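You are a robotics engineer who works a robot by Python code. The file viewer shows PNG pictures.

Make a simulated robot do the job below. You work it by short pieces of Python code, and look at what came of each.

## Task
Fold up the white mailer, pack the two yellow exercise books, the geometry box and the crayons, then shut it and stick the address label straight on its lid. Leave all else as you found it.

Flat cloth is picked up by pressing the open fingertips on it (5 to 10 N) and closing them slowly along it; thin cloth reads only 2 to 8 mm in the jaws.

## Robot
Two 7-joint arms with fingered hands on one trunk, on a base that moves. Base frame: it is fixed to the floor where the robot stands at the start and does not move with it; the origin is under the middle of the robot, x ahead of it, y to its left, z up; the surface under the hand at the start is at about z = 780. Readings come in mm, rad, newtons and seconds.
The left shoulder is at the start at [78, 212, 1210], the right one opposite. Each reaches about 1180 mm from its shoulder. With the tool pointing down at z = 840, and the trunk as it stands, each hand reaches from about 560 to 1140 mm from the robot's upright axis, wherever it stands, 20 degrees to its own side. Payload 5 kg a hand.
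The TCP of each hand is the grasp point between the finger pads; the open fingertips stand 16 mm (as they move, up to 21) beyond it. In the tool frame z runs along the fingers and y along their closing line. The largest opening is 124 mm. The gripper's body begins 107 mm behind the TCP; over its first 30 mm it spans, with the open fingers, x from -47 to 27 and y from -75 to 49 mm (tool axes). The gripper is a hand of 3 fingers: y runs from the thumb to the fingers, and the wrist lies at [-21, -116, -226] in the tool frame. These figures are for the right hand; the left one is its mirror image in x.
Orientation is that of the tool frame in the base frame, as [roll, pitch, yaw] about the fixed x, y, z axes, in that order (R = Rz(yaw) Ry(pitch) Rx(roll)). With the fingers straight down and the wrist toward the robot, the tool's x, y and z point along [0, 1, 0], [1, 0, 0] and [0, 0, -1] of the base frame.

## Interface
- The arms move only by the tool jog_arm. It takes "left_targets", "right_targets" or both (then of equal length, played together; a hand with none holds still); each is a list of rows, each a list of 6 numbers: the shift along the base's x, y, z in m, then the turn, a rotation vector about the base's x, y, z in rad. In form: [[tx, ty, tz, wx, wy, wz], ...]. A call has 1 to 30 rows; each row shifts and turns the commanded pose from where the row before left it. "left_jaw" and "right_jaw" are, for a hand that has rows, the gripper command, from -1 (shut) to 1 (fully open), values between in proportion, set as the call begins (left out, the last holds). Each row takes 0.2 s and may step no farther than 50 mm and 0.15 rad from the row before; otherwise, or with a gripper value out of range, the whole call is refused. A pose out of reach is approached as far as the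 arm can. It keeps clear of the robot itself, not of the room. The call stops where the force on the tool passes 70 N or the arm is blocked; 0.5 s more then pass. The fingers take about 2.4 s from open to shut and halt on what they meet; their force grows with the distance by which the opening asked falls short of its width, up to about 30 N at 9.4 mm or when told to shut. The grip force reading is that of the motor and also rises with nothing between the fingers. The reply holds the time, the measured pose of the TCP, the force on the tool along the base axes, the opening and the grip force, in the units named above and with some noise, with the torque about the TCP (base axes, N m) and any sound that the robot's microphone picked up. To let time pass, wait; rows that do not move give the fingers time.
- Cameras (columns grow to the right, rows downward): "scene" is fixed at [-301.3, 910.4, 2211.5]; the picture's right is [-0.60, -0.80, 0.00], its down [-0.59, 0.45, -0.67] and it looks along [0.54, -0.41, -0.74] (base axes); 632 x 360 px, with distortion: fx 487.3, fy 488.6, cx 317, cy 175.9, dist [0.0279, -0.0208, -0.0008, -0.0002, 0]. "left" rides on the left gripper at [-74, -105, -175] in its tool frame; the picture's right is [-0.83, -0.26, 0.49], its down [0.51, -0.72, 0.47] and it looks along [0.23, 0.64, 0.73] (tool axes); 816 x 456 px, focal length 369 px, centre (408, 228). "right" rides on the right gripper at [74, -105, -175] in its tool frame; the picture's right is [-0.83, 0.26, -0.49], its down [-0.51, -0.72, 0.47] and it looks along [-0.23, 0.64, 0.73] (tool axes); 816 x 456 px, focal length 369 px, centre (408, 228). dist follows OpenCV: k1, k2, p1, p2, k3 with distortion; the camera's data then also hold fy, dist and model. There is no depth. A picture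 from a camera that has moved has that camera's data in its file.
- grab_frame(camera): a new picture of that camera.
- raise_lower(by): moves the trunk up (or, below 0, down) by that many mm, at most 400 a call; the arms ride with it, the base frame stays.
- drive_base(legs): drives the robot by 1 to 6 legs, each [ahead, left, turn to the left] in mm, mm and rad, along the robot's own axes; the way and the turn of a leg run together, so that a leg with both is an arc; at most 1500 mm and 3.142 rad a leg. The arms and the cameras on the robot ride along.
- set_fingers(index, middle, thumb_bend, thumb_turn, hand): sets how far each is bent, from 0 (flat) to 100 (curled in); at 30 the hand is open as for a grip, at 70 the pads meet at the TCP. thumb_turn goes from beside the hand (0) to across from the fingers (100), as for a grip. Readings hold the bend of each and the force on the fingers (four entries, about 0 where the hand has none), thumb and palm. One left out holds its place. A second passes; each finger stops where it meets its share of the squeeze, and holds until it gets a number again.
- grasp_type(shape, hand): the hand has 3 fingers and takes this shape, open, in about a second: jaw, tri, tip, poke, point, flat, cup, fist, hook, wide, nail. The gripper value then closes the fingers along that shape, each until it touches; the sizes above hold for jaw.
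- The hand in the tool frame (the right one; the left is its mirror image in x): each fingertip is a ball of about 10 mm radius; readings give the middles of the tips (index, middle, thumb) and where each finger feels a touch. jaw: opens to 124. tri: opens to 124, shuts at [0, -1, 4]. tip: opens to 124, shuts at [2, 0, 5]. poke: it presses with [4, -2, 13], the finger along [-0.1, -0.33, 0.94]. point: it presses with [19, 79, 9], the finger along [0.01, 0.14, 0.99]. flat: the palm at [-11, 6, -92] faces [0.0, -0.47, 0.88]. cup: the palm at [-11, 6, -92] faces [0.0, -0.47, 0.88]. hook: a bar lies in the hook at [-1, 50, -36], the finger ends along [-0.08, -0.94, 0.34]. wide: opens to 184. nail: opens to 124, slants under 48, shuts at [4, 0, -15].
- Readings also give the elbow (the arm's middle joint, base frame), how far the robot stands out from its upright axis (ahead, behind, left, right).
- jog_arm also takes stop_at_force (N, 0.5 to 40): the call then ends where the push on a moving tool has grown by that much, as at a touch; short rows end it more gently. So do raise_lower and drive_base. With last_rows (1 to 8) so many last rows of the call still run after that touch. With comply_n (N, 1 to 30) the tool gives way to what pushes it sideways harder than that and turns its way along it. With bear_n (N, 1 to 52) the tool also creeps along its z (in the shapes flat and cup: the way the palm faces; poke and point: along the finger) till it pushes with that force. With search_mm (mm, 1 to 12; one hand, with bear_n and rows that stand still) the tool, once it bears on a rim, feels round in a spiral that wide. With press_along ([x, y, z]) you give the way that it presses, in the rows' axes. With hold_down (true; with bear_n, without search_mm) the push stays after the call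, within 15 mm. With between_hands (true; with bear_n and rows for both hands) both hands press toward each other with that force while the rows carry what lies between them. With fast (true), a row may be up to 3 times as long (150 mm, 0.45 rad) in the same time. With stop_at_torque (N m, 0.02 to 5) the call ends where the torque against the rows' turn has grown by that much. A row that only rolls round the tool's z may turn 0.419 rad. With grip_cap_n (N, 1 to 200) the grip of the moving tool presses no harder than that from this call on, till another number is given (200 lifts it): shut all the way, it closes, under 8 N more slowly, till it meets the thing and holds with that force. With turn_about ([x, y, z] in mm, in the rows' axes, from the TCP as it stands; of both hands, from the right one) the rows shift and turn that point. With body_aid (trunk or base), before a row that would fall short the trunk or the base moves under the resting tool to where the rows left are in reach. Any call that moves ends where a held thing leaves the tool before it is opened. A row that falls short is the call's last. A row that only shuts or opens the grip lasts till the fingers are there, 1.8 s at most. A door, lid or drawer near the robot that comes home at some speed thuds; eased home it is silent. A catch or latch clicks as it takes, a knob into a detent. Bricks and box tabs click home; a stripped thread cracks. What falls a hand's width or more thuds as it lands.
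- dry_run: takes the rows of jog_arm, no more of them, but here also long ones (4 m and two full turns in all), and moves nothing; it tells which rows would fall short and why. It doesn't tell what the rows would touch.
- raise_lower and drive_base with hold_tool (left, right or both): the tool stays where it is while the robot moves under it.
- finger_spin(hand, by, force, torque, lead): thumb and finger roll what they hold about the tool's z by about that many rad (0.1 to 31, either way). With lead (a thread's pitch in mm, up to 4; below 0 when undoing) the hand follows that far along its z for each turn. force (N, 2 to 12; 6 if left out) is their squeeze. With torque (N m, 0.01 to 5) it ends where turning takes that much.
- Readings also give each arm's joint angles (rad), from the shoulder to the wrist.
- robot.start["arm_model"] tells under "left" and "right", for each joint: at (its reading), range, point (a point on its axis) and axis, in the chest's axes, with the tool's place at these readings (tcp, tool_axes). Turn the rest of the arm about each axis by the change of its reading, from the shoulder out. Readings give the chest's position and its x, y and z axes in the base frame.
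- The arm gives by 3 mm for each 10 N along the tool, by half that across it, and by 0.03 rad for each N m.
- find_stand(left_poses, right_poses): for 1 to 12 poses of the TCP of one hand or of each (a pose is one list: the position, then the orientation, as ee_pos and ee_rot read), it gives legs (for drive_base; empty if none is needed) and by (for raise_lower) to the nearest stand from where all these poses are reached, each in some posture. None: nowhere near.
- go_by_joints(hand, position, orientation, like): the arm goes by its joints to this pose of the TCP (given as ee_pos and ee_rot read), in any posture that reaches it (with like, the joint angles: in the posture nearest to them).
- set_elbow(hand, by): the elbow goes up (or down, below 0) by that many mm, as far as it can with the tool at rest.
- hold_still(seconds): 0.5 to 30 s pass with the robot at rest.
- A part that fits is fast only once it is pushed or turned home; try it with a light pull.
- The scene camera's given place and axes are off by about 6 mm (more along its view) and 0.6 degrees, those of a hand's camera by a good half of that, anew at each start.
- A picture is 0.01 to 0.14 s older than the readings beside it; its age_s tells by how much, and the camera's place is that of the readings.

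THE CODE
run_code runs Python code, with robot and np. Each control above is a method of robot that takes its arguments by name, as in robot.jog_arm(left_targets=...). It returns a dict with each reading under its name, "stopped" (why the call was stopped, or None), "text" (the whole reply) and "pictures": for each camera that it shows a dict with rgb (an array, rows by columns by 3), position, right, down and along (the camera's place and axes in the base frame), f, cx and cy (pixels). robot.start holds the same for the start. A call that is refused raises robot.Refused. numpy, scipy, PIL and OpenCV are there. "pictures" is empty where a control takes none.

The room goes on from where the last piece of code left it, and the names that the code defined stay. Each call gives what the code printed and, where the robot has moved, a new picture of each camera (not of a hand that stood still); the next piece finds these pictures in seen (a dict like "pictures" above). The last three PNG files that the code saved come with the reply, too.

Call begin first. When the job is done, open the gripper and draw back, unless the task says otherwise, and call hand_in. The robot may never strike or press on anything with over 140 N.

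Request:
begin()

```text
The code runs in /workdir/runs/start0.
time: 0.0
left_ee_pos: [690.5, 381.8, 1057.2]
left_ee_rot: [-3.141, -0.001, 1.571]
left_contact_force: [0.0, -0.1, 0.3]
left_ft_torque: [0.03, -0.02, 0.01]
left_grip_width: 123.4
left_grasp_force: 0.1
left_shape: jaw
left_bend: [30.0, 30.0, 30.0, 97.0]
left_finger forces: [0.0, 0.1, 0.1, 0.0, 0.0, 0.0]
left_fingertips: [[-8.8, 71.2, 3.9], [16.5, 70.1, 4.5], [0.3, -71.4, 1.9]]
left_joint angles: [1.154, 0.744, -0.045, 2.053, 0.791, -1.887, 0.37]
left_elbow: [316.9, 533.1, 949.9]
right_ee_pos: [675.1, -229.0, 1038.5]
right_ee_rot: [-3.14, -0.001, 1.57]
right_contact_force: [-0.6, 0.3, 0.8]
right_ft_torque: [0.01, -0.02, 0.03]
right_grip_width: 123.5
right_grasp_force: 0.1
right_shape: jaw
right_bend: [30.0, 30.0, 30.0, 97.0]
right_finger forces: [0.1, 0.1, 0.1, 0.1, 0.0, 0.0]
right_fingertips: [[9.7, 71.2, 3.9], [-16.1, 72.6, 5.1], [0.1, -71.3, 2.0]]
right_joint angles: [1.22, 0.56, -0.271, 2.189, 0.623, -2.009, 0.576]
right_elbow: [368.4, -458.0, 923.0]
trunk travel left (down, up): [-405.0, 159.0]
robot x, y, heading: [-0.9, -0.0, -0.004]
stands out: [787.0, 269.0, 627.0, 548.0]
chest position: [60.9, -0.1, 1218.7]
chest axes: [[0.8714, 0.0, -0.4905], [0.0, 1.0, 0.0], [0.4905, 0.0, 0.8714]]
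at 0 s; pictures: scene, right, left
```

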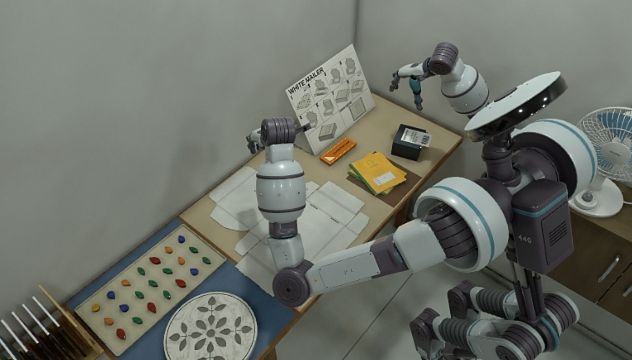

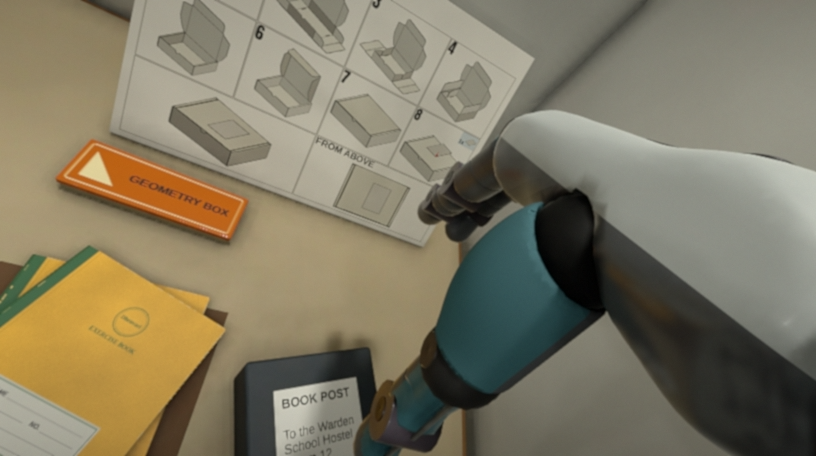

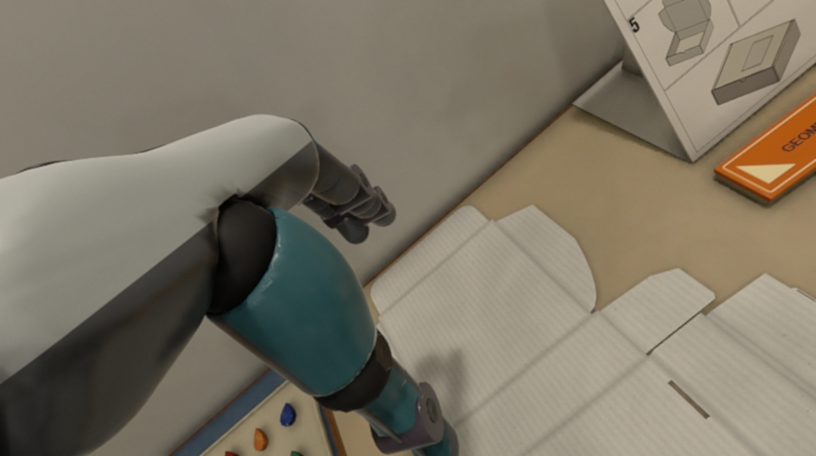

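```python
import numpy as np, cv2
from PIL import Image
print(robot.start.keys())
for k,v in robot.start['pictures'].items():
    print(k, {a:(b if a!='rgb' else b.shape) for a,b in v.items()})
print(robot.start['arm_model'])
sc=robot.start['pictures']['scene']['rgb']
Image.fromarray(sc[20:330,170:480]).resize((1240,1240),Image.LANCZOS).save('a.png')
print([m for m in dir(robot) if not m.startswith('_')])
```

```text
dict_keys(['stopped', 'text', 'time', 'left_ee_pos', 'left_ee_rot', 'left_contact_force', 'left_ft_torque', 'left_grip_width', 'left_grasp_force', 'left_shape', 'left_bend', 'left_finger forces', 'left_fingertips', 'left_joint angles', 'left_elbow', 'right_ee_pos', 'right_ee_rot', 'right_contact_force', 'right_ft_torque', 'right_grip_width', 'right_grasp_force', 'right_shape', 'right_bend', 'right_finger forces', 'right_fingertips', 'right_joint angles', 'right_elbow', 'trunk travel left (down, up)', 'robot x, y, heading', 'stands out', 'chest position', 'chest axes', 'pictures', 'arm_model'])
scene {'position': array([-301.3,  910.4, 2211.5]), 'right': array([-0.6033, -0.7975,  0.    ]), 'down': array([-0.5892,  0.4457, -0.6739]), 'along': array([ 0.5375, -0.4066, -0.7388]), 'f': 487.3, 'cx': 317.0, 'cy': 175.9, 'fy': 488.6, 'dist': array([ 0.0279, -0.0208, -0.0008, -0.0002,  0.    ]), 'model': 'radial', 'age_s': 0.121, 'rgb': (360, 632, 3)}
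right {'position': array([ 570.9, -155.2, 1212.8]), 'right': array([ 0.2625, -0.8304,  0.4915]), 'down': array([-0.722 , -0.5069, -0.471 ]), 'along': array([ 0.6401, -0.2312, -0.7326]), 'f': 369.1, 'cx': 408.0, 'cy': 228.0, 'age_s': 0.117, 'rgb': (456, 816, 3)}
left {'position': array([ 585. ,  309.4, 1233.3]), 'right': array([-0.2613, -0.8308, -0.4913]), 'down': array([-0.7217,  0.5062, -0.4721]), 'along': array([ 0.641 ,  0.2313, -0.7319]), 'f': 369.1, 'cx': 408.0, 'cy': 228.0, 'age_s': 0.1, 'rgb': (456, 816, 3)}
{'left': {'at': [1.15296, 0.74386, -0.04468, 2.05338, 0.79116, -1.88583, 0.36949], 'range': [[-1.15192, 2.96706], [-0.40143, 2.56563], [-2.56563, 2.56563], [0.03491, 2.51327], [-2.86234, 2.86234], [-2.00713, 2.00713], [-3.00197, 3.00197]], 'point': [[20.0, 127.9, 0.0], [20.0, 211.7, 0.0], [116.5, 308.9, -42.9], [357.3, 534.5, -110.5], [396.0, 507.0, 27.3], [417.5, 403.8, 308.6], [467.9, 403.8, 286.5]], 'axis': [[0.0, -1.0, 0.0], [0.4058, 0.0, 0.914], [-0.6725, -0.6772, 0.2986], [0.6001, -0.7351, -0.3154], [-0.0715, 0.3434, -0.9365], [-0.1447, -0.9325, -0.3309], [-0.9161, -0.0001, 0.4009]], 'slides': [False, False, False, False, False, False, False], 'tcp': [629.0, 382.5, 168.8], 'tool_axes': [[0.0, 1.0, 0.0], [0.8715, 0.0, 0.4904], [0.4904, 0.0001, -0.8715]]}, 'right': {'at': [1.22033, 0.5606, -0.27088, 2.18934, 0.62221, -2.00818, 0.57596], 'range': [[-1.15192, 2.96706], [-0.40143, 2.56563], [-2.56563, 2.56563], [0.03491, 2.51327], [-2.86234, 2.86234], [-2.00713, 2.00713], [-3.00197, 3.00197]], 'point': [[20.0, -128.0, 0.0], [20.0, -211.7, 0.0], [134.2, -288.1, -41.7], [417.2, -458.0, -108.3], [438.4, -399.2, 23.4], [413.6, -251.1, 283.4], [463.9, -251.1, 261.4]], 'axis': [[0.0, -1.0, 0.0], [-0.3433, 0.0, -0.9392], [0.7954, -0.5318, -0.2907], [-0.3894, -0.816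, 0.4272], [-0.0828, 0.493, 0.8661], [0.2183, -0.839, 0.4984], [0.9159, -0.0001, -0.4014]], 'slides': [False, False, False, False, False, False, False], 'tcp': [625.0, -229.8, 143.6], 'tool_axes': [[0.0003, 1.0, 0.0004], [0.8718, -0.0005, 0.4899], [0.4899, 0.0002, -0.8718]]}}
['Refused', 'start']
at 0 s; pictures: a.png
```

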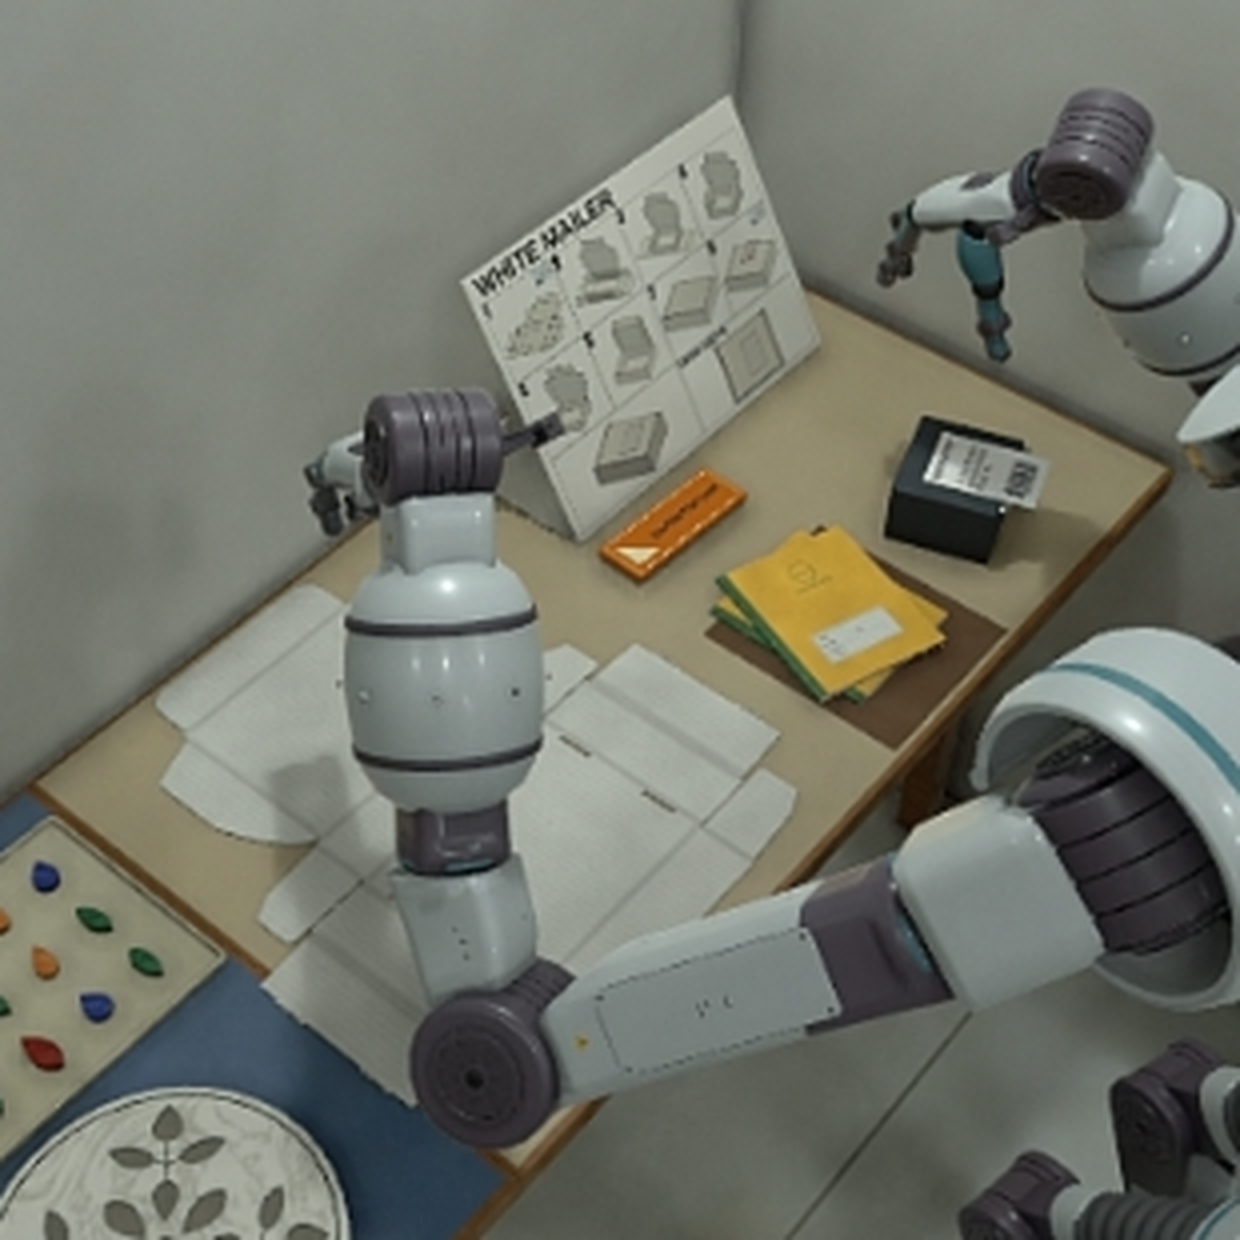

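```python
from scipy.spatial.transform import Rotation as Rot
S={'last':robot.start}
def upd(r):
    S['last']=r; return r
def pos(h): return np.array(S['last'][h+'_ee_pos'],float)
def rot(h): return Rot.from_euler('xyz',S['last'][h+'_ee_rot']).as_matrix()
def proj(p,P):
    P=np.asarray(P,float); d=P-p['position']
    x=d@p['right']; y=d@p['down']; z=d@p['along']
    z=np.where(z>1,z,np.nan)
    x=x/z;y=y/z
    if 'dist' in p:
        k1,k2,p1,p2,k3=p['dist']; r2=x*x+y*y; k=1+k1*r2+k2*r2**2+k3*r2**3
        x,y=x*k+2*p1*x*y+p2*(r2+2*x*x), y*k+p1*(r2+2*y*y)+2*p2*x*y
    return np.stack([p['cx']+p['f']*x,p['cy']+p.get('fy',p['f'])*y],-1)
def ray(p,u,v):
    x=(u-p['cx'])/p['f'];y=(v-p['cy'])/p.get('fy',p['f'])
    if 'dist' in p:
        x,y=cv2.undistortPoints(np.array([[[x,y]]],float),np.eye(3),np.array(p['dist']))[0,0]
    d=x*p['right']+y*p['down']+p['along']; return d/np.linalg.norm(d)
def bp(p,u,v,z=780):
    d=ray(p,u,v); return p['position']+d*(z-p['position'][2])/d[2]
def bpl(p,u,v,n,p0):
    d=ray(p,u,v); n=np.array(n,float); return p['position']+d*((np.array(p0)-p['position'])@n)/(d@n)
def tri(obs):
    A=np.zeros((3,3));b=np.zeros(3)
    for p,u,v in obs:
        d=ray(p,u,v);M=np.eye(3)-np.outer(d,d);A+=M;b+=M@p['position']
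    X=np.linalg.solve(A,b)
    return X,[np.round(proj(p,X)-[u,v],1) for p,u,v in obs]
def ortho(p,xr,yr,z=780,s=2,grid=50,name=None,gain=1):
    # picture up = +x, picture left = +y
    xs=np.arange(xr[1],xr[0],-1/s);ys=np.arange(yr[1],yr[0],-1/s)
    X,Y=np.meshgrid(xs,ys,indexing='ij')
    uv=proj(p,np.stack([X,Y,np.full_like(X,z)],-1)); uv=np.nan_to_num(uv,nan=-10).astype(np.float32)
    im=cv2.remap(np.ascontiguousarray(p['rgb']),uv[...,0],uv[...,1],cv2.INTER_CUBIC)
    im=np.clip(im.astype(float)*gain,0,255).astype(np.uint8)
    if grid:
        ov=im.copy()
        for x in range(int(np.ceil(xr[0]/grid))*grid,int(xr[1])+1,grid):
            r=int(round((xr[1]-x)*s));cv2.line(ov,(0,r),(im.shape[1],r),(0,255,255),1)
        for y in range(int(np.ceil(yr[0]/grid))*grid,int(yr[1])+1,grid):
            c=int(round((yr[1]-y)*s));cv2.line(ov,(c,0),(c,im.shape[0]),(0,255,255),1)
        im=cv2.addWeighted(im,0.75,ov,0.25,0)
        for x in range(int(np.ceil(xr[0]/grid))*grid,int(xr[1])+1,grid):
            r=int(round((xr[1]-x)*s));cv2.putText(im,str(x),(2,r-2),0,0.45,(255,0,0),1,cv2.LINE_AA)
        for y in range(int(np.ceil(yr[0]/grid))*grid,int(yr[1])+1,grid):
            c=int(round((yr[1]-y)*s));cv2.putText(im,str(y),(c+2,12),0,0.45,(255,0,0),1,cv2.LINE_AA)
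    if name: Image.fromarray(im).save(name)
    return im
def crop(p,x0,y0,x1,y1,k=4,name='c.png',gain=1):
    im=p['rgb'][y0:y1,x0:x1]
    im=np.clip(im.astype(float)*gain,0,255).astype(np.uint8)
    Image.fromarray(im).resize((int((x1-x0)*k),int((y1-y0)*k)),Image.BICUBIC).save(name)
P0=robot.start['pictures']
ortho(P0['scene'],(300,1150),(-600,1000),s=1,grid=100,name='a.png')
```

```text
at 0 s; pictures: a.png
```

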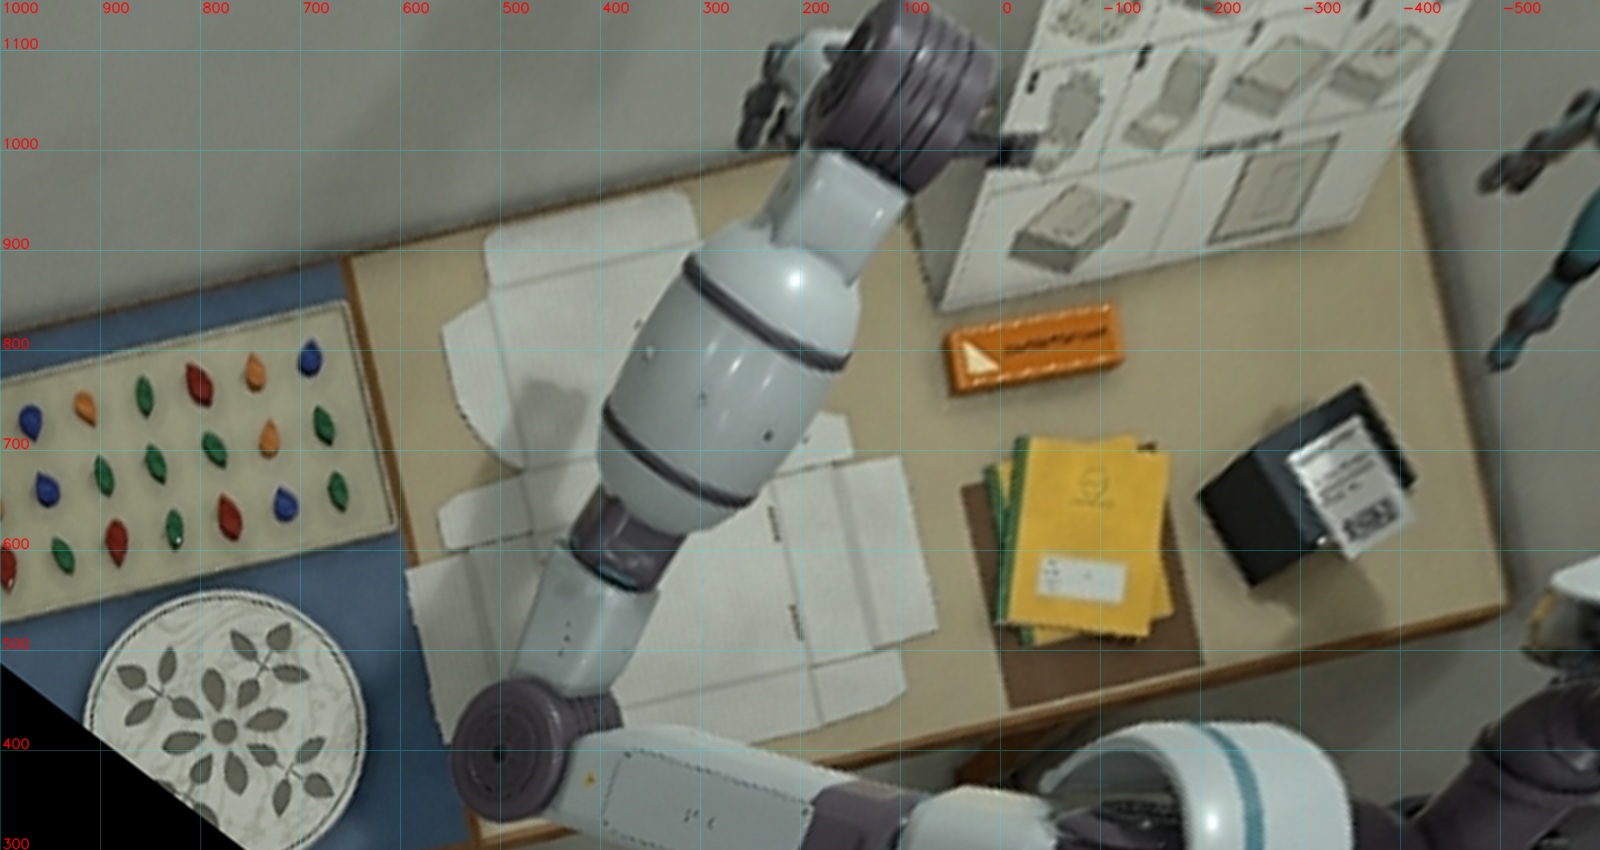

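```python
def Rz(a): return Rot.from_euler('z',a).as_matrix()
def Ry(a): return Rot.from_euler('y',a).as_matrix()
def Rx(a): return Rot.from_euler('x',a).as_matrix()
def RV(v): return Rot.from_rotvec(v).as_matrix()
D=np.pi/180
RDOWN=np.array([[0,1,0],[1,0,0],[0,0,-1.]]).T
def rows_between(p0,R0,p1,R1,step=40,astep=0.13,n=None):
    dp=np.asarray(p1,float)-p0; w=Rot.from_matrix(R1@R0.T).as_rotvec()
    if n is None: n=max(1,int(np.ceil(np.linalg.norm(dp)/step)),int(np.ceil(np.linalg.norm(w)/astep)))
    return [list(dp/n/1000)+list(w/n) for i in range(n)]
def brief(r,hs=('left','right')):
    out=[f"t={r['time']} stopped={r['stopped']}"]
    for h in hs:
        out.append(f" {h}: p={r[h+'_ee_pos']} rot={r[h+'_ee_rot']} F={r[h+'_contact_force']} w={r[h+'_grip_width']} gf={r[h+'_grasp_force']} ff={r[h+'_finger forces']}")
    print('\n'.join(out))
def dry(h,p,R):
    rows=rows_between(pos(h),rot(h),p,R)
    r=robot.dry_run(**{h+'_targets':rows}); print(r['text'])
def mv(h,p=None,R=None,step=40,astep=0.13,show=True,**kw):
    p=pos(h) if p is None else np.array(p,float); R=rot(h) if R is None else R
    rows=rows_between(pos(h),rot(h),p,R,step,astep)
    for i in range(0,len(rows),30):
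        r=upd(robot.jog_arm(**{h+'_targets':rows[i:i+30]},**kw))
        if r['stopped']: break
    if show: brief(r,(h,))
    return r
r=upd(robot.grasp_type(shape='fist',hand='right'))
print(r['text'])
R=Rz(25*D)@Ry(-18*D)@RDOWN
dry('right',[720,-230,1080],R)
```

```text
time: 1.6
left_ee_pos: [690.4, 381.8, 1057.2]
left_ee_rot: [-3.141, -0.001, 1.571]
left_contact_force: [0.3, 0.1, -0.7]
left_ft_torque: [0.01, 0.03, -0.02]
left_grip_width: 123.4
left_grasp_force: 0.0
left_shape: jaw
left_bend: [30.0, 30.0, 30.0, 97.0]
left_finger forces: [0.0, 0.0, 0.0, 0.0, 0.0, 0.0]
left_fingertips: [[-8.8, 71.2, 3.9], [16.5, 70.1, 4.5], [0.3, -71.4, 1.9]]
left_joint angles: [1.154, 0.744, -0.045, 2.053, 0.791, -1.887, 0.37]
left_elbow: [316.9, 533.1, 949.9]
right_ee_pos: [675.0, -229.1, 1038.7]
right_ee_rot: [-3.14, -0.001, 1.57]
right_contact_force: [-0.4, -0.6, -0.4]
right_ft_torque: [0.03, -0.07, -0.01]
right_grip_width: 0.2
right_grasp_force: 0.1
right_shape: fist
right_bend: [97.0, 96.0, 88.0, 66.0]
right_finger forces: [0.0, 0.1, 0.0, 0.0, 0.1, 0.0]
right_fingertips: [[9.1, -6.9, -64.7], [-13.4, -8.7, -62.4], [26.5, 24.9, -24.8]]
right_joint angles: [1.22, 0.56, -0.271, 2.19, 0.621, -2.007, 0.576]
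right_elbow: [368.4, -458.0, 923.0]
trunk travel left (down, up): [-405.0, 159.0]
robot x, y, heading: [-0.9, -0.0, -0.004]
stands out: [787.0, 269.0, 627.0, 548.0]
chest position: [60.7, -0.1, 1218.7]
chest axes: [[0.8715, 0.0, -0.4904], [0.0, 1.0, 0.0], [0.4904, 0.0, 0.8715]]
every row is in reach
right fingertips at the last pose, as now bent (base frame): [[692.0, -234.0, 1139.0], [701.0, -255.0, 1137.0], [724.0, -200.0, 1110.0]]
at 2 s; pictures: scene, right
```

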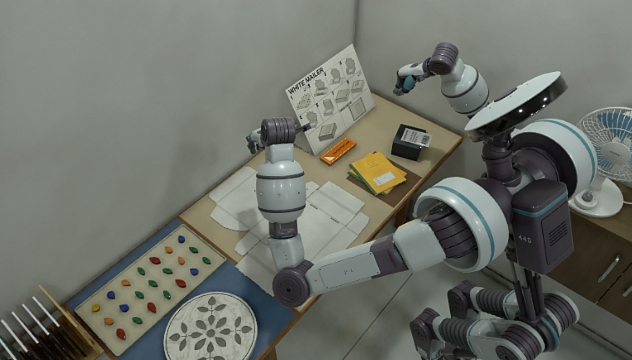

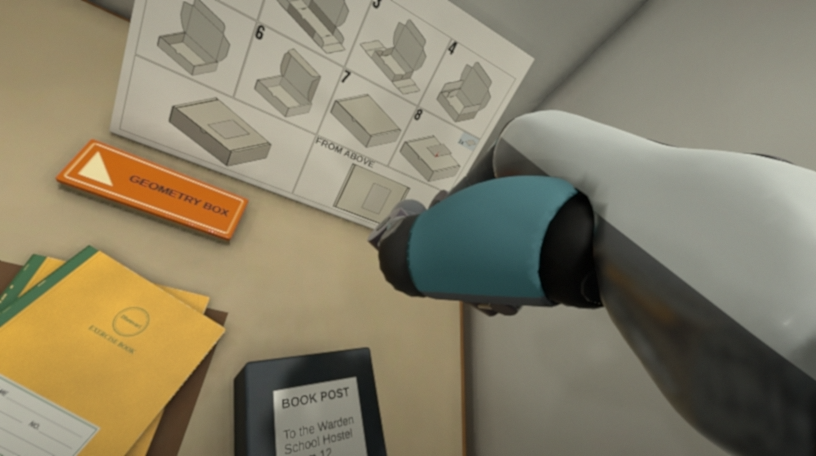

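```python
r=upd(robot.grasp_type(shape='jaw',hand='right'))
R=Rz(5*D)@Ry(-22*D)@RDOWN
r=mv('right',[790,-215,1020],R)
p=robot.grab_frame(camera='right')
print(p.keys()); print(p['text'])
```

```text
t=3.6 stopped=stopped in row 2 (right hand): the arm was blocked (forearm on something outside); the commanded pose is now the measured one
 right: p=[686.1, -225.8, 1036.0] rot=[3.106, -0.001, 1.58] F=[0.6, -0.4, -0.9] w=117.8 gf=0.0 ff=[0.0, 0.0, 0.1, 0.0, 0.1, 0.1]
dict_keys(['stopped', 'text', 'taken', 'pictures'])
taken
at 5 s; pictures: scene, right
```

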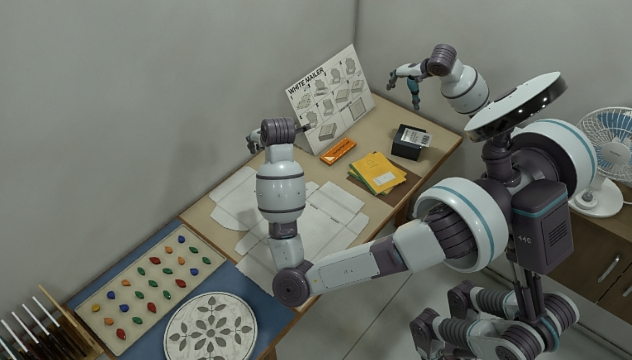

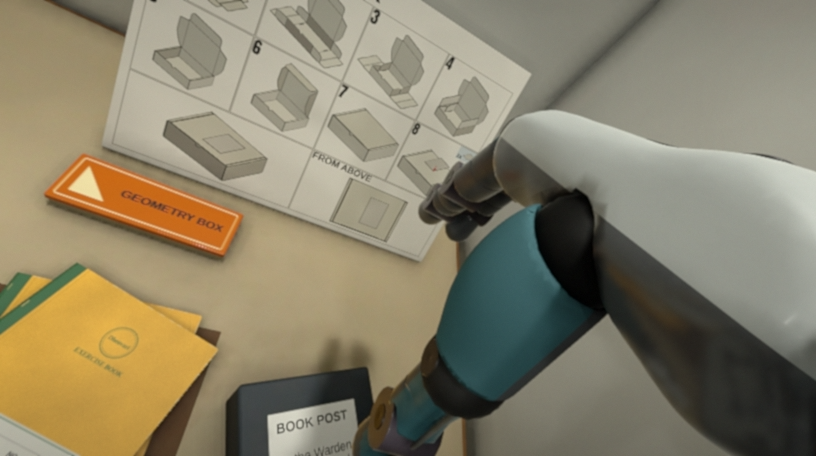

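```python
print(r['text'])
sc=seen['scene']
crop(sc,380,60,632,360,4,'a.png')
for nm,(u,v,z) in dict(wallcorner_floor=(500,240,0),cab_top1=(572,212,780),cab_top2=(632,238,780),cab_bot=(548,283,0),cab_bot2=(632,335,0),tblcornerFR=(463,137,780),tblBR=(373,92,780),tblBL=(178,216,780),tblFL=(299,311,780)).items():
    print(nm,bp(sc,u,v,z).round())
```

```text
time: 3.6
left_ee_pos: [690.6, 384.1, 1058.1]
left_ee_rot: [-3.141, -0.001, 1.571]
left_contact_force: [-0.3, 0.1, 0.6]
left_ft_torque: [-0.02, -0.02, 0.01]
left_grip_width: 123.4
left_grasp_force: 0.0
left_shape: jaw
left_bend: [30.0, 30.0, 30.0, 97.0]
left_finger forces: [0.1, 0.1, 0.0, 0.0, 0.1, 0.0]
left_fingertips: [[-8.8, 71.2, 3.9], [16.5, 70.1, 4.5], [0.3, -71.4, 1.9]]
left_joint angles: [1.154, 0.744, -0.045, 2.053, 0.791, -1.887, 0.37]
left_elbow: [319.0, 534.5, 947.1]
right_ee_pos: [686.1, -225.8, 1036.0]
right_ee_rot: [3.106, -0.001, 1.58]
right_contact_force: [0.6, -0.4, -0.9]
right_ft_torque: [0.04, -0.02, -0.02]
right_grip_width: 117.8
right_grasp_force: 0.0
right_shape: jaw
right_bend: [30.0, 30.0, 34.0, 97.0]
right_finger forces: [0.0, 0.0, 0.1, 0.0, 0.1, 0.1]
right_fingertips: [[7.1, 71.3, 4.1], [-15.6, 72.4, 4.8], [0.9, -72.9, 2.2]]
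right_joint angles: [1.223, 0.586, -0.302, 2.182, 0.62, -1.939, 0.59]
right_elbow: [366.3, -467.9, 924.7]
right joints allow a turn about the tool's z of: [1.92, -3.84]
the right forearm leant on something, up to 42 N
trunk travel left (down, up): [-405.0, 159.0]
robot x, y, heading: [-0.9, -0.0, -0.004]
stands out: [787.0, 270.0, 628.0, 558.0]
chest position: [59.1, 1.8, 1219.6]
chest axes: [[0.8715, -0.0005, -0.4905], [0.0001, 1.0, -0.0008], [0.4905, 0.0007, 0.8715]]
stops so far: 1
stopped in row 2 (right hand): the arm was blocked (forearm on something outside); the commanded pose is now the measured one
wallcorner_floor [ 326. -819.    0.]
cab_top1 [  26. -522.  780.]
cab_top2 [-169. -587.  780.]
cab_bot [   9. -801.    0.]
cab_bot2 [-394. -878.    0.]
tblcornerFR [ 542. -511.  780.]
tblBR [1006. -409.  780.]
tblBL [890. 652. 780.]
tblFL [313. 517. 780.]
at 5 s; pictures: a.png
```

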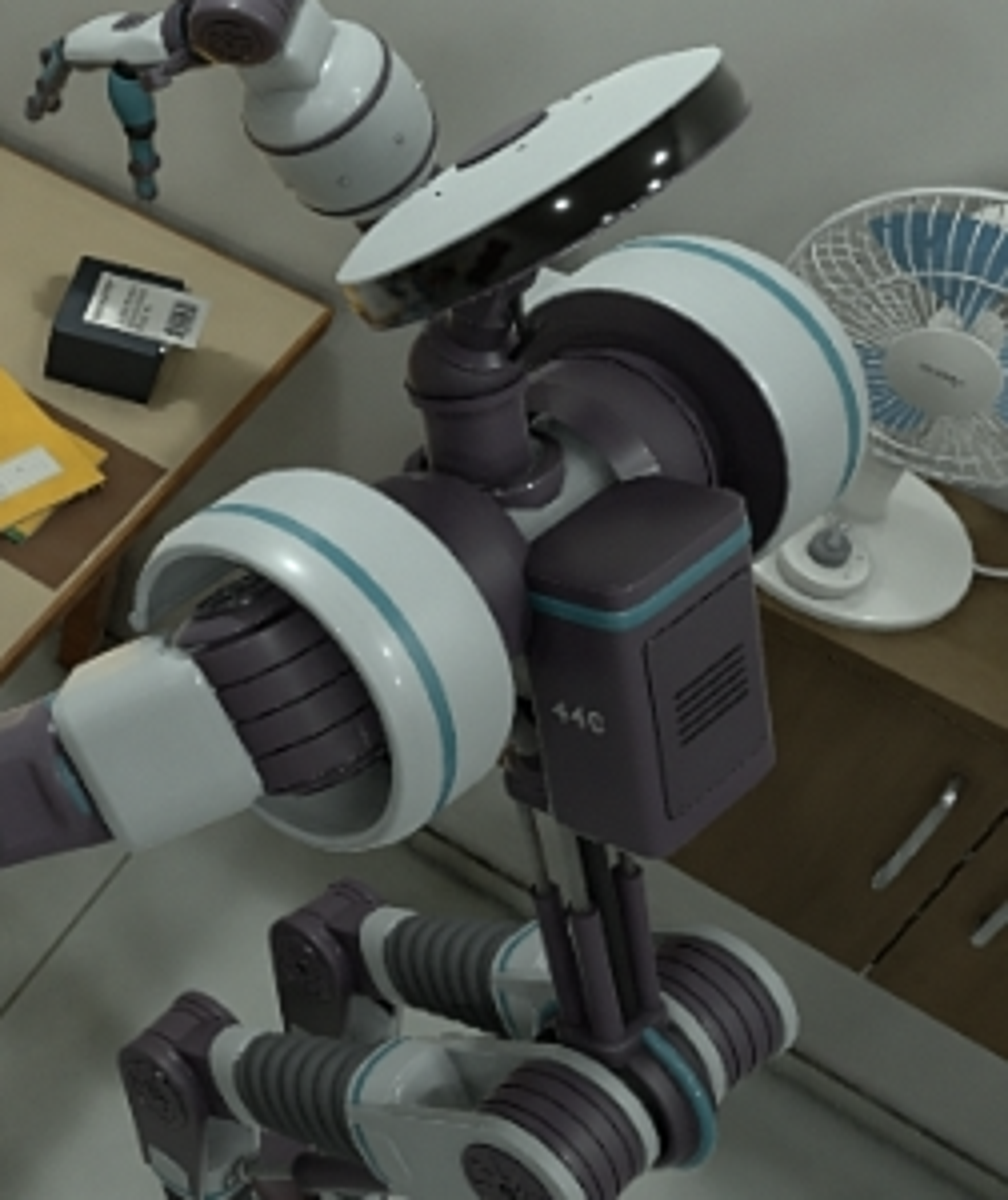

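```python
r=upd(robot.drive_base(legs=[[0,150,0],[-130,20,0.225]]))
print(r['text'])
```

```text
time: 10.0
left_ee_pos: [457.0, 682.8, 1057.4]
left_ee_rot: [-3.141, 0.0, 1.795]
left_contact_force: [0.5, 0.3, 0.9]
left_ft_torque: [-0.01, 0.03, 0.0]
left_grip_width: 123.9
left_grasp_force: 0.0
left_shape: jaw
left_bend: [30.0, 30.0, 30.0, 97.0]
left_finger forces: [0.0, 0.1, 0.0, 0.0, 0.0, 0.0]
left_fingertips: [[-8.8, 71.2, 3.9], [16.6, 73.1, 4.8], [0.3, -71.4, 1.9]]
left_joint angles: [1.154, 0.744, -0.045, 2.054, 0.791, -1.887, 0.37]
left_elbow: [57.1, 746.7, 949.1]
right_ee_pos: [588.7, 87.6, 1033.7]
right_ee_rot: [3.104, -0.001, 1.801]
right_contact_force: [0.2, 0.2, 0.1]
right_ft_torque: [0.01, 0.0, 0.01]
right_grip_width: 117.8
right_grasp_force: 0.0
right_shape: jaw
right_bend: [30.0, 30.0, 34.0, 97.0]
right_finger forces: [0.0, 0.0, 0.0, 0.0, 0.0, 0.1]
right_fingertips: [[7.1, 71.3, 4.1], [-15.6, 72.4, 4.8], [0.9, -72.9, 2.2]]
right_joint angles: [1.222, 0.588, -0.302, 2.182, 0.62, -1.937, 0.59]
right_elbow: [330.5, -216.0, 925.3]
the right forearm leant on something, up to 7 N
trunk travel left (down, up): [-405.0, 159.0]
robot x, y, heading: [-136.1, 156.7, 0.22]
stands out: [787.0, 269.0, 627.0, 559.0]
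chest position: [-73.0, 170.5, 1219.7]
chest axes: [[0.8494, 0.193, -0.4913], [-0.2216, 0.9751, 0.0], [0.4791, 0.1088, 0.871]]
stops so far: 1
at 10 s; pictures: scene, right, left
```

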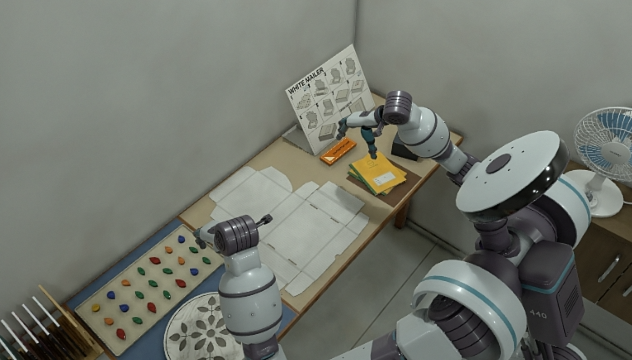

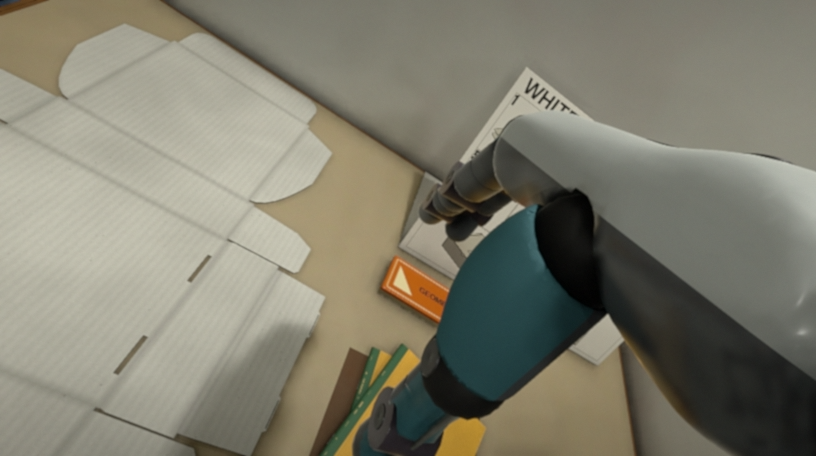

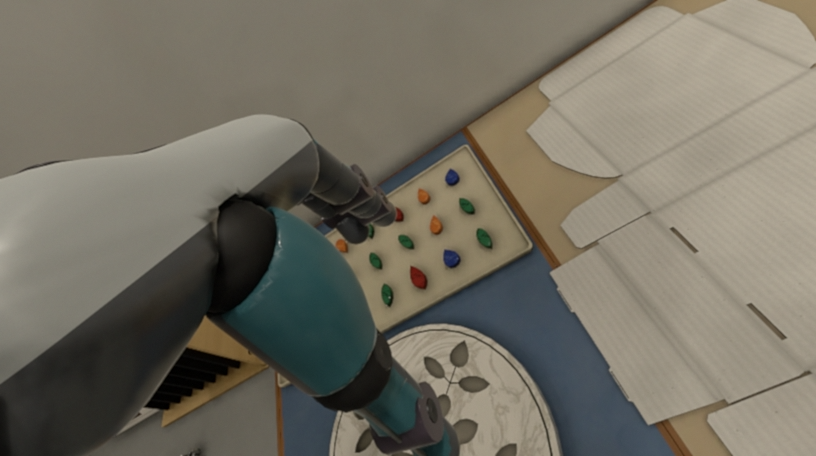

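```python
TH=0.222; RT=Rz(TH)   # table axes in base frame
def T(p): return RT.T@np.asarray(p,float)
def B(p): return RT@np.asarray(p,float)
def tp(p):
    q=dict(p)
    for k in ('position','right','down','along'): q[k]=T(p[k])
    return q
def pos(h): return T(S['last'][h+'_ee_pos'])
def rot(h): return RT.T@Rot.from_euler('xyz',S['last'][h+'_ee_rot']).as_matrix()
def force(h): return T(S['last'][h+'_contact_force'])
def tips(h): return pos(h)+np.array(S['last'][h+'_fingertips'])@rot(h).T
def rows_between(p0,R0,p1,R1,step=40,astep=0.13,n=None):
    dp=B(np.asarray(p1,float)-p0); w=B(Rot.from_matrix(R1@R0.T).as_rotvec())
    if n is None: n=max(1,int(np.ceil(np.linalg.norm(dp)/step)),int(np.ceil(np.linalg.norm(w)/astep)))
    return [[float(a) for a in list(dp/n/1000)+list(w/n)] for i in range(n)]
def brief(r,hs=('left','right')):
    out=[f"t={r['time']} stopped={r['stopped']}"]
    for h in hs:
        e=Rot.from_matrix(rot(h)@RDOWN.T).as_rotvec()/D
        out.append(f" {h}: p={pos(h).round(1)} rv={e.round(1)} F={force(h).round(1)} w={r[h+'_grip_width']} gf={r[h+'_grasp_force']} ff={r[h+'_finger forces']} elb={T(r[h+'_elbow']).round()}")
    for l in r['text'].split('\n'):
        if (':' not in l or any(w in l for w in ('sound','click','thud','heard','short','leant','touch'))) and not l.startswith('stopped'): out.append('  ! '+l)
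    print('\n'.join(out))
def grab(c): return tp(robot.grab_frame(camera=c)['pictures'][c])
V={k:tp(v) for k,v in seen.items()}
V1=V
ortho(V['scene'],(380,1050),(-650,520),s=1.4,grid=50,name='a.png')
ortho(V['right'],(400,1050),(-200,500),s=1.8,grid=50,name='b.png')
ortho(V['left'],(400,1050),(-100,600),s=1.8,grid=50,name='c.png')
brief(r)
```

```text
t=10.0 stopped=None
 left: p=[ 596.1  565.4 1057.4] rv=[-0.   0.   0.1] F=[0.6 0.2 0.9] w=123.9 gf=0.0 ff=[0.0, 0.1, 0.0, 0.0, 0.0, 0.0] elb=[220. 716. 949.]
 right: p=[ 593.5  -44.2 1033.7] rv=[ 0.1 -2.2  0.5] F=[0.2 0.2 0.1] w=117.8 gf=0.0 ff=[0.0, 0.0, 0.0, 0.0, 0.0, 0.1] elb=[ 275. -283.  925.]
  ! the right forearm leant on something, up to 7 N
at 10 s; pictures: a.png, b.png, c.png
```

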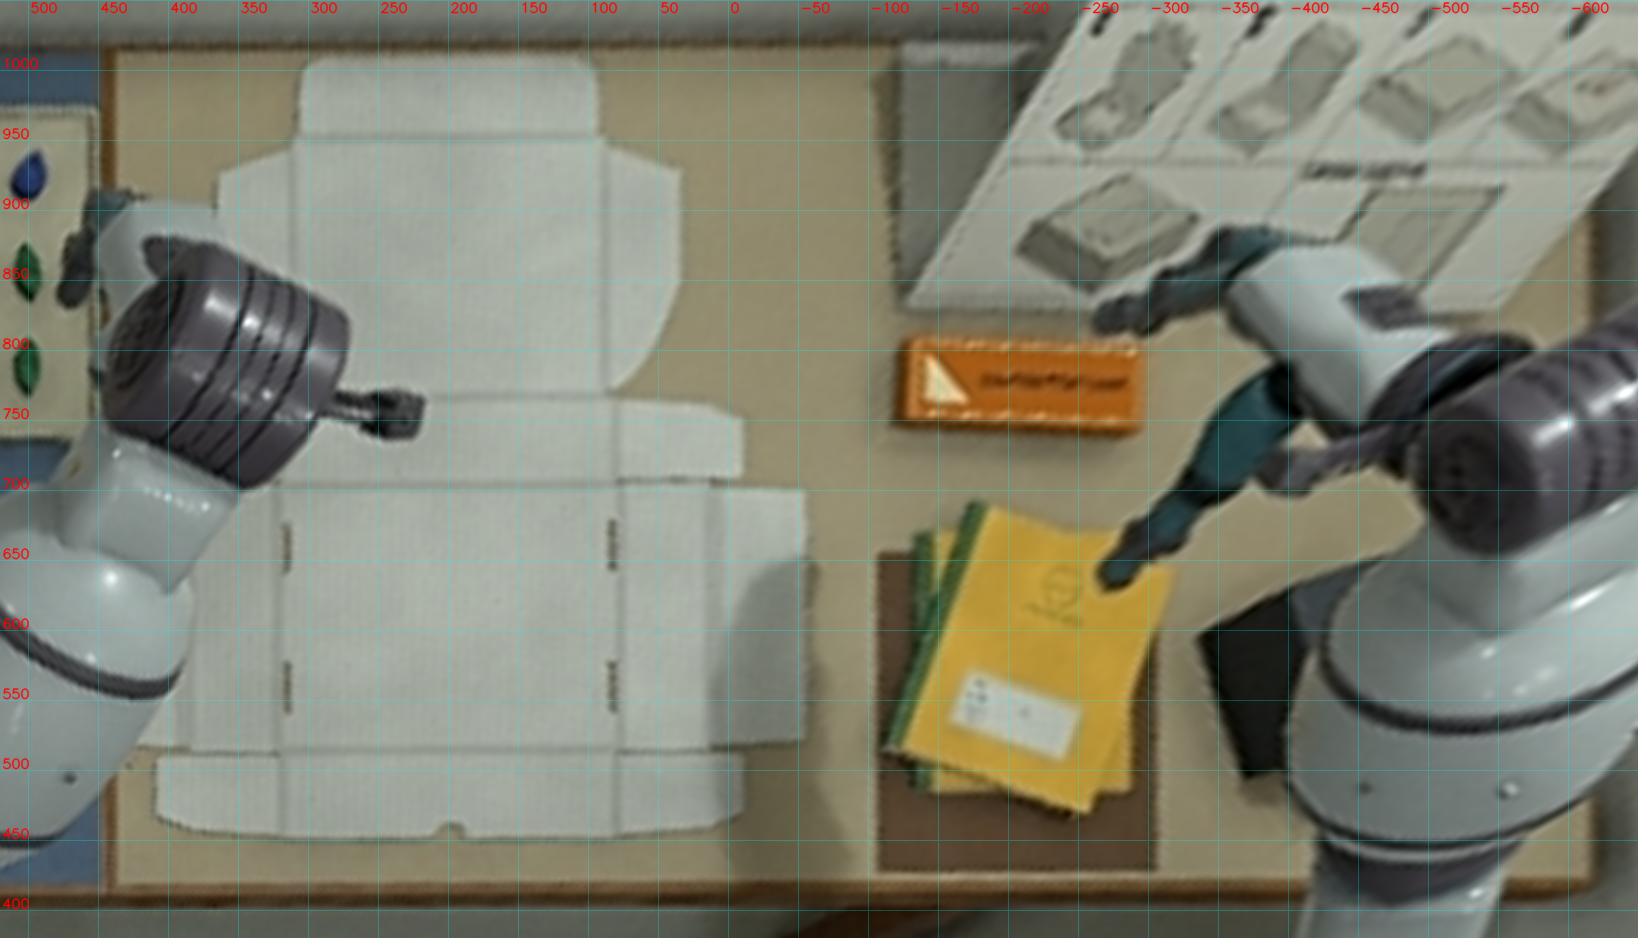

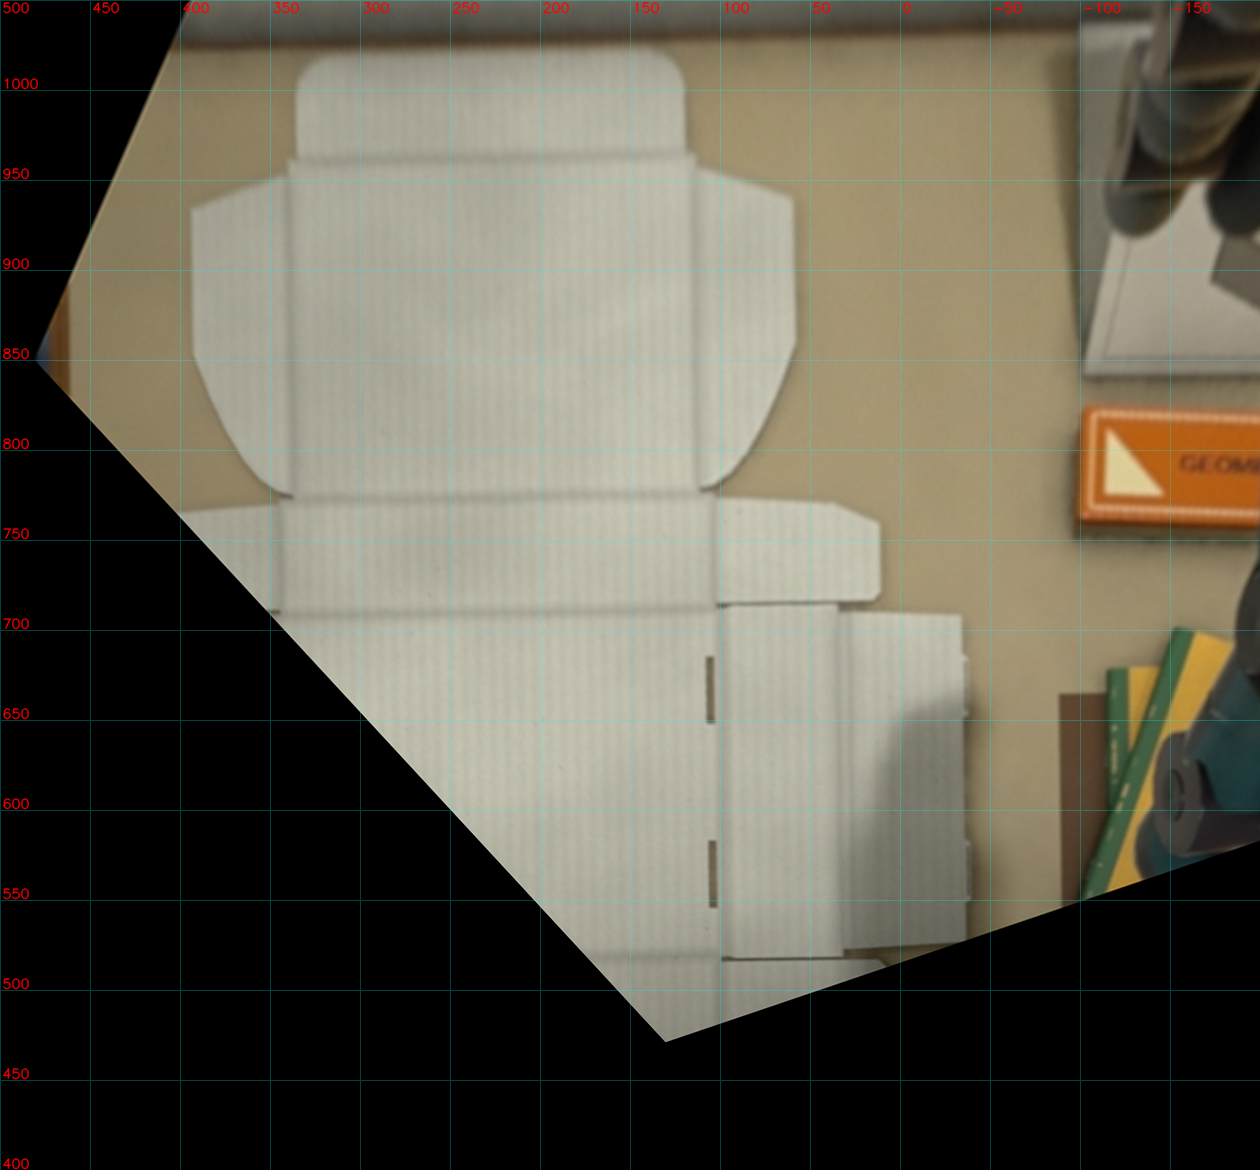

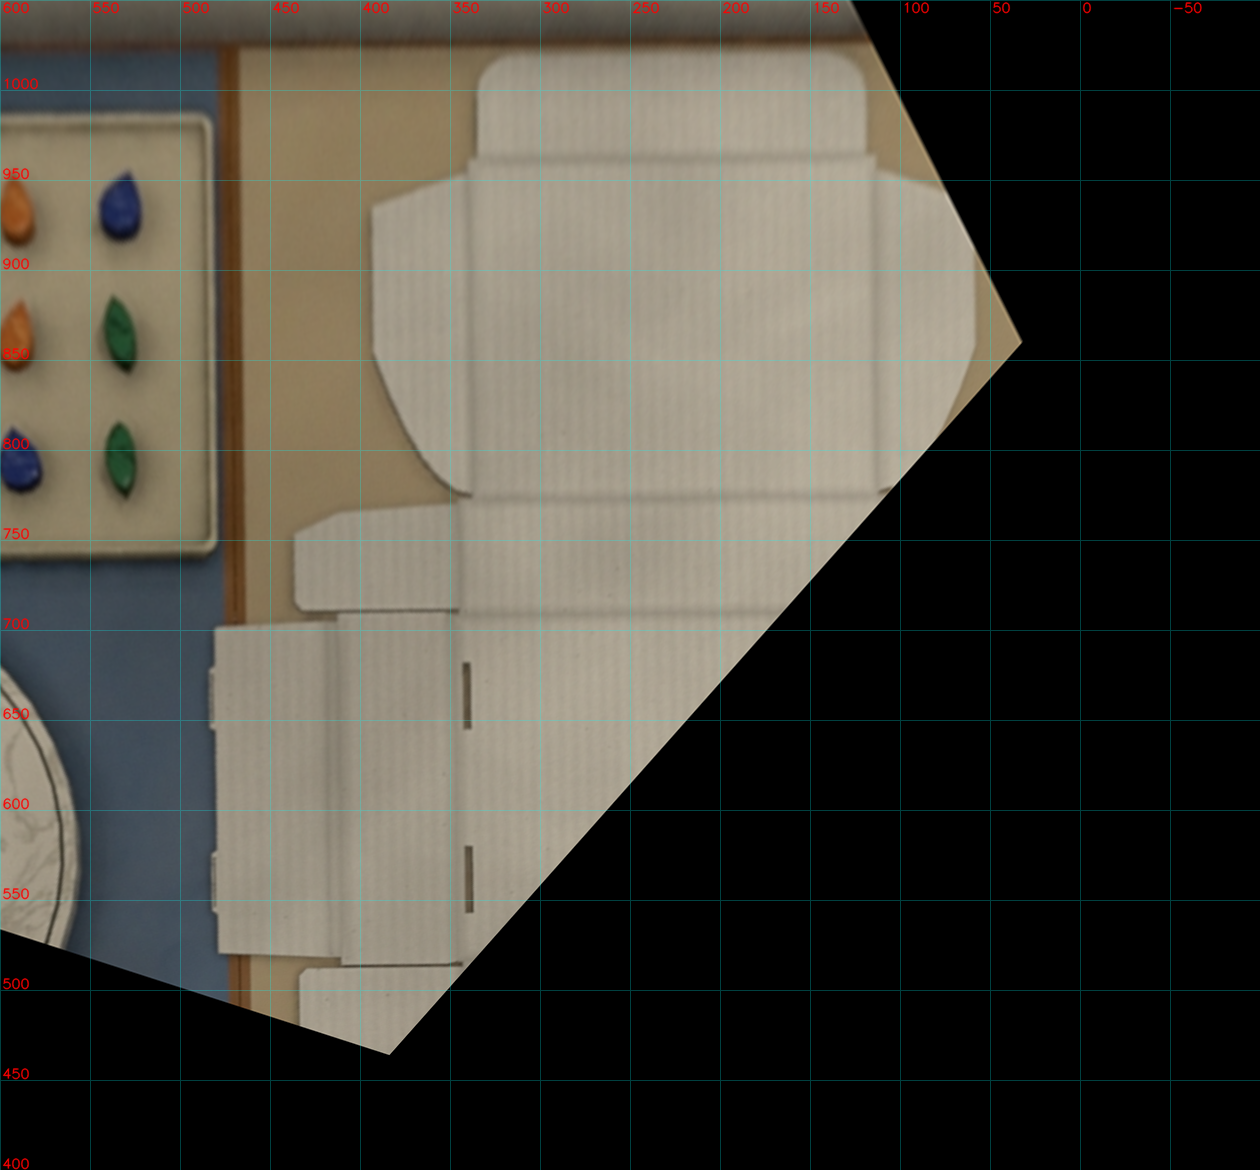

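```python
R=Rz(-22*D)@Ry(-22*D)@RDOWN
r=mv('right',[690,-200,1030],Rz(-12*D)@Ry(-12*D)@RDOWN)
if T(r['right_elbow'])[1]>-420: r=mv('right',[770,-330,1020],R)
```

```text
t=13.8 stopped=None
 right: p=[ 689.2 -199.8 1032.3] rv=[ -1.1 -11.5 -11.6] F=[ 0.1 -0.  -0.5] w=117.8 gf=0.2 ff=[0.1, 0.0, 0.0, 0.1, 0.0, 0.0] elb=[ 223. -368.  965.]
t=15.5 stopped=None
 right: p=[ 767.3 -330.7 1017.3] rv=[ -4.2 -22.  -21.7] F=[-0.7  0.2  0.2] w=117.8 gf=0.0 ff=[0.0, 0.1, 0.0, 0.1, 0.0, 0.1] elb=[ 209. -375.  964.]
at 16 s; pictures: scene, right
```

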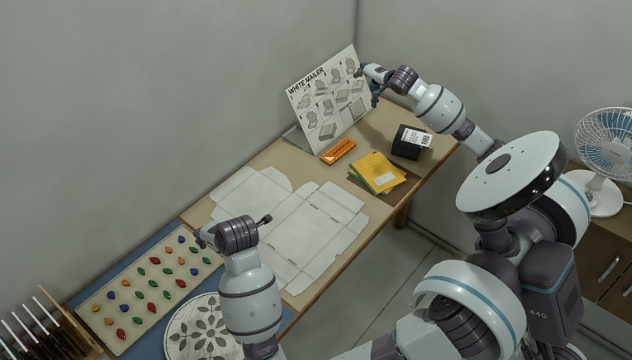

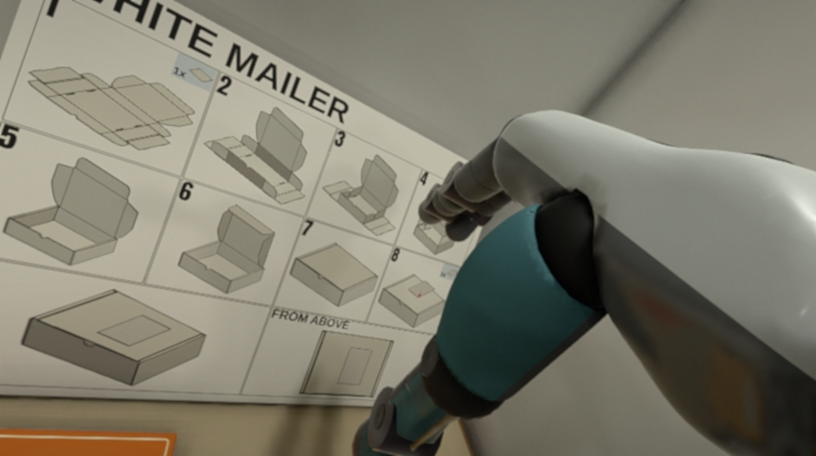

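```python
V={k:tp(v) for k,v in seen.items()}
Pc=V['right']; Pc0=tp(P0['right'])
X,e=tri([(Pc,340,288),(Pc0,368,135)]);print(X,e)
X1,e=tri([(Pc,270,305),(Pc0,318,135)]);print(X1,e)
X2,e=tri([(Pc,335,126),(Pc0,372,-8)]);print(X2,e)
X3,e=tri([(Pc,132,384),(Pc0,228,165)]);print(X3,e)
X4,e=tri([(Pc,294,215),(Pc0,343,66)]);print(X4,e)
def rect(p,o,a,b,W,H,s,name=None,gain=1):
    A,Bm=np.meshgrid(np.arange(0,W,1/s),np.arange(0,H,1/s))
    P=np.array(o)+A[...,None]*np.array(a)+Bm[...,None]*np.array(b)
    uv=np.nan_to_num(proj(p,P),nan=-10).astype(np.float32)
    im=cv2.remap(np.ascontiguousarray(p['rgb']),uv[...,0],uv[...,1],cv2.INTER_CUBIC)
    im=np.clip(im.astype(float)*gain,0,255).astype(np.uint8)
    if name: Image.fromarray(im).save(name)
    return im
up=X4-np.array([843,X4[1],782]);up/=np.linalg.norm(up);print(up)
o=np.array([843,-90,782])+up*320
rect(Pc,o,[0,-1,0],-up,440,330,3.6,'a.png',1.3)
rect(Pc0,o,[0,-1,0],-up,440,330,3.6,'b.png',1.3)
```

```text
[ 889.81339676 -366.60617401  896.78794607] [array([-0.6,  1.1]), array([ 0.5, -0.8])]
[ 884.15808114 -310.25219397  863.4037883 ] [array([ 0.5, -0.7]), array([-0.4,  0.4])]
[ 955.72398658 -303.45960746 1023.59859024] [array([-0.2,  1.7]), array([ 0.3, -1.6])]
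[ 832.5086786  -224.48199383  803.9822792 ] [array([ 0.7, -0.5]), array([-0.5,  0.2])]
[ 944.92006127 -307.48645427  929.37085506] [array([ 0.7, -1.5]), array([-0.7,  1.2])]
[0.56881032 0.         0.82246873]
at 16 s; pictures: a.png, b.png
```

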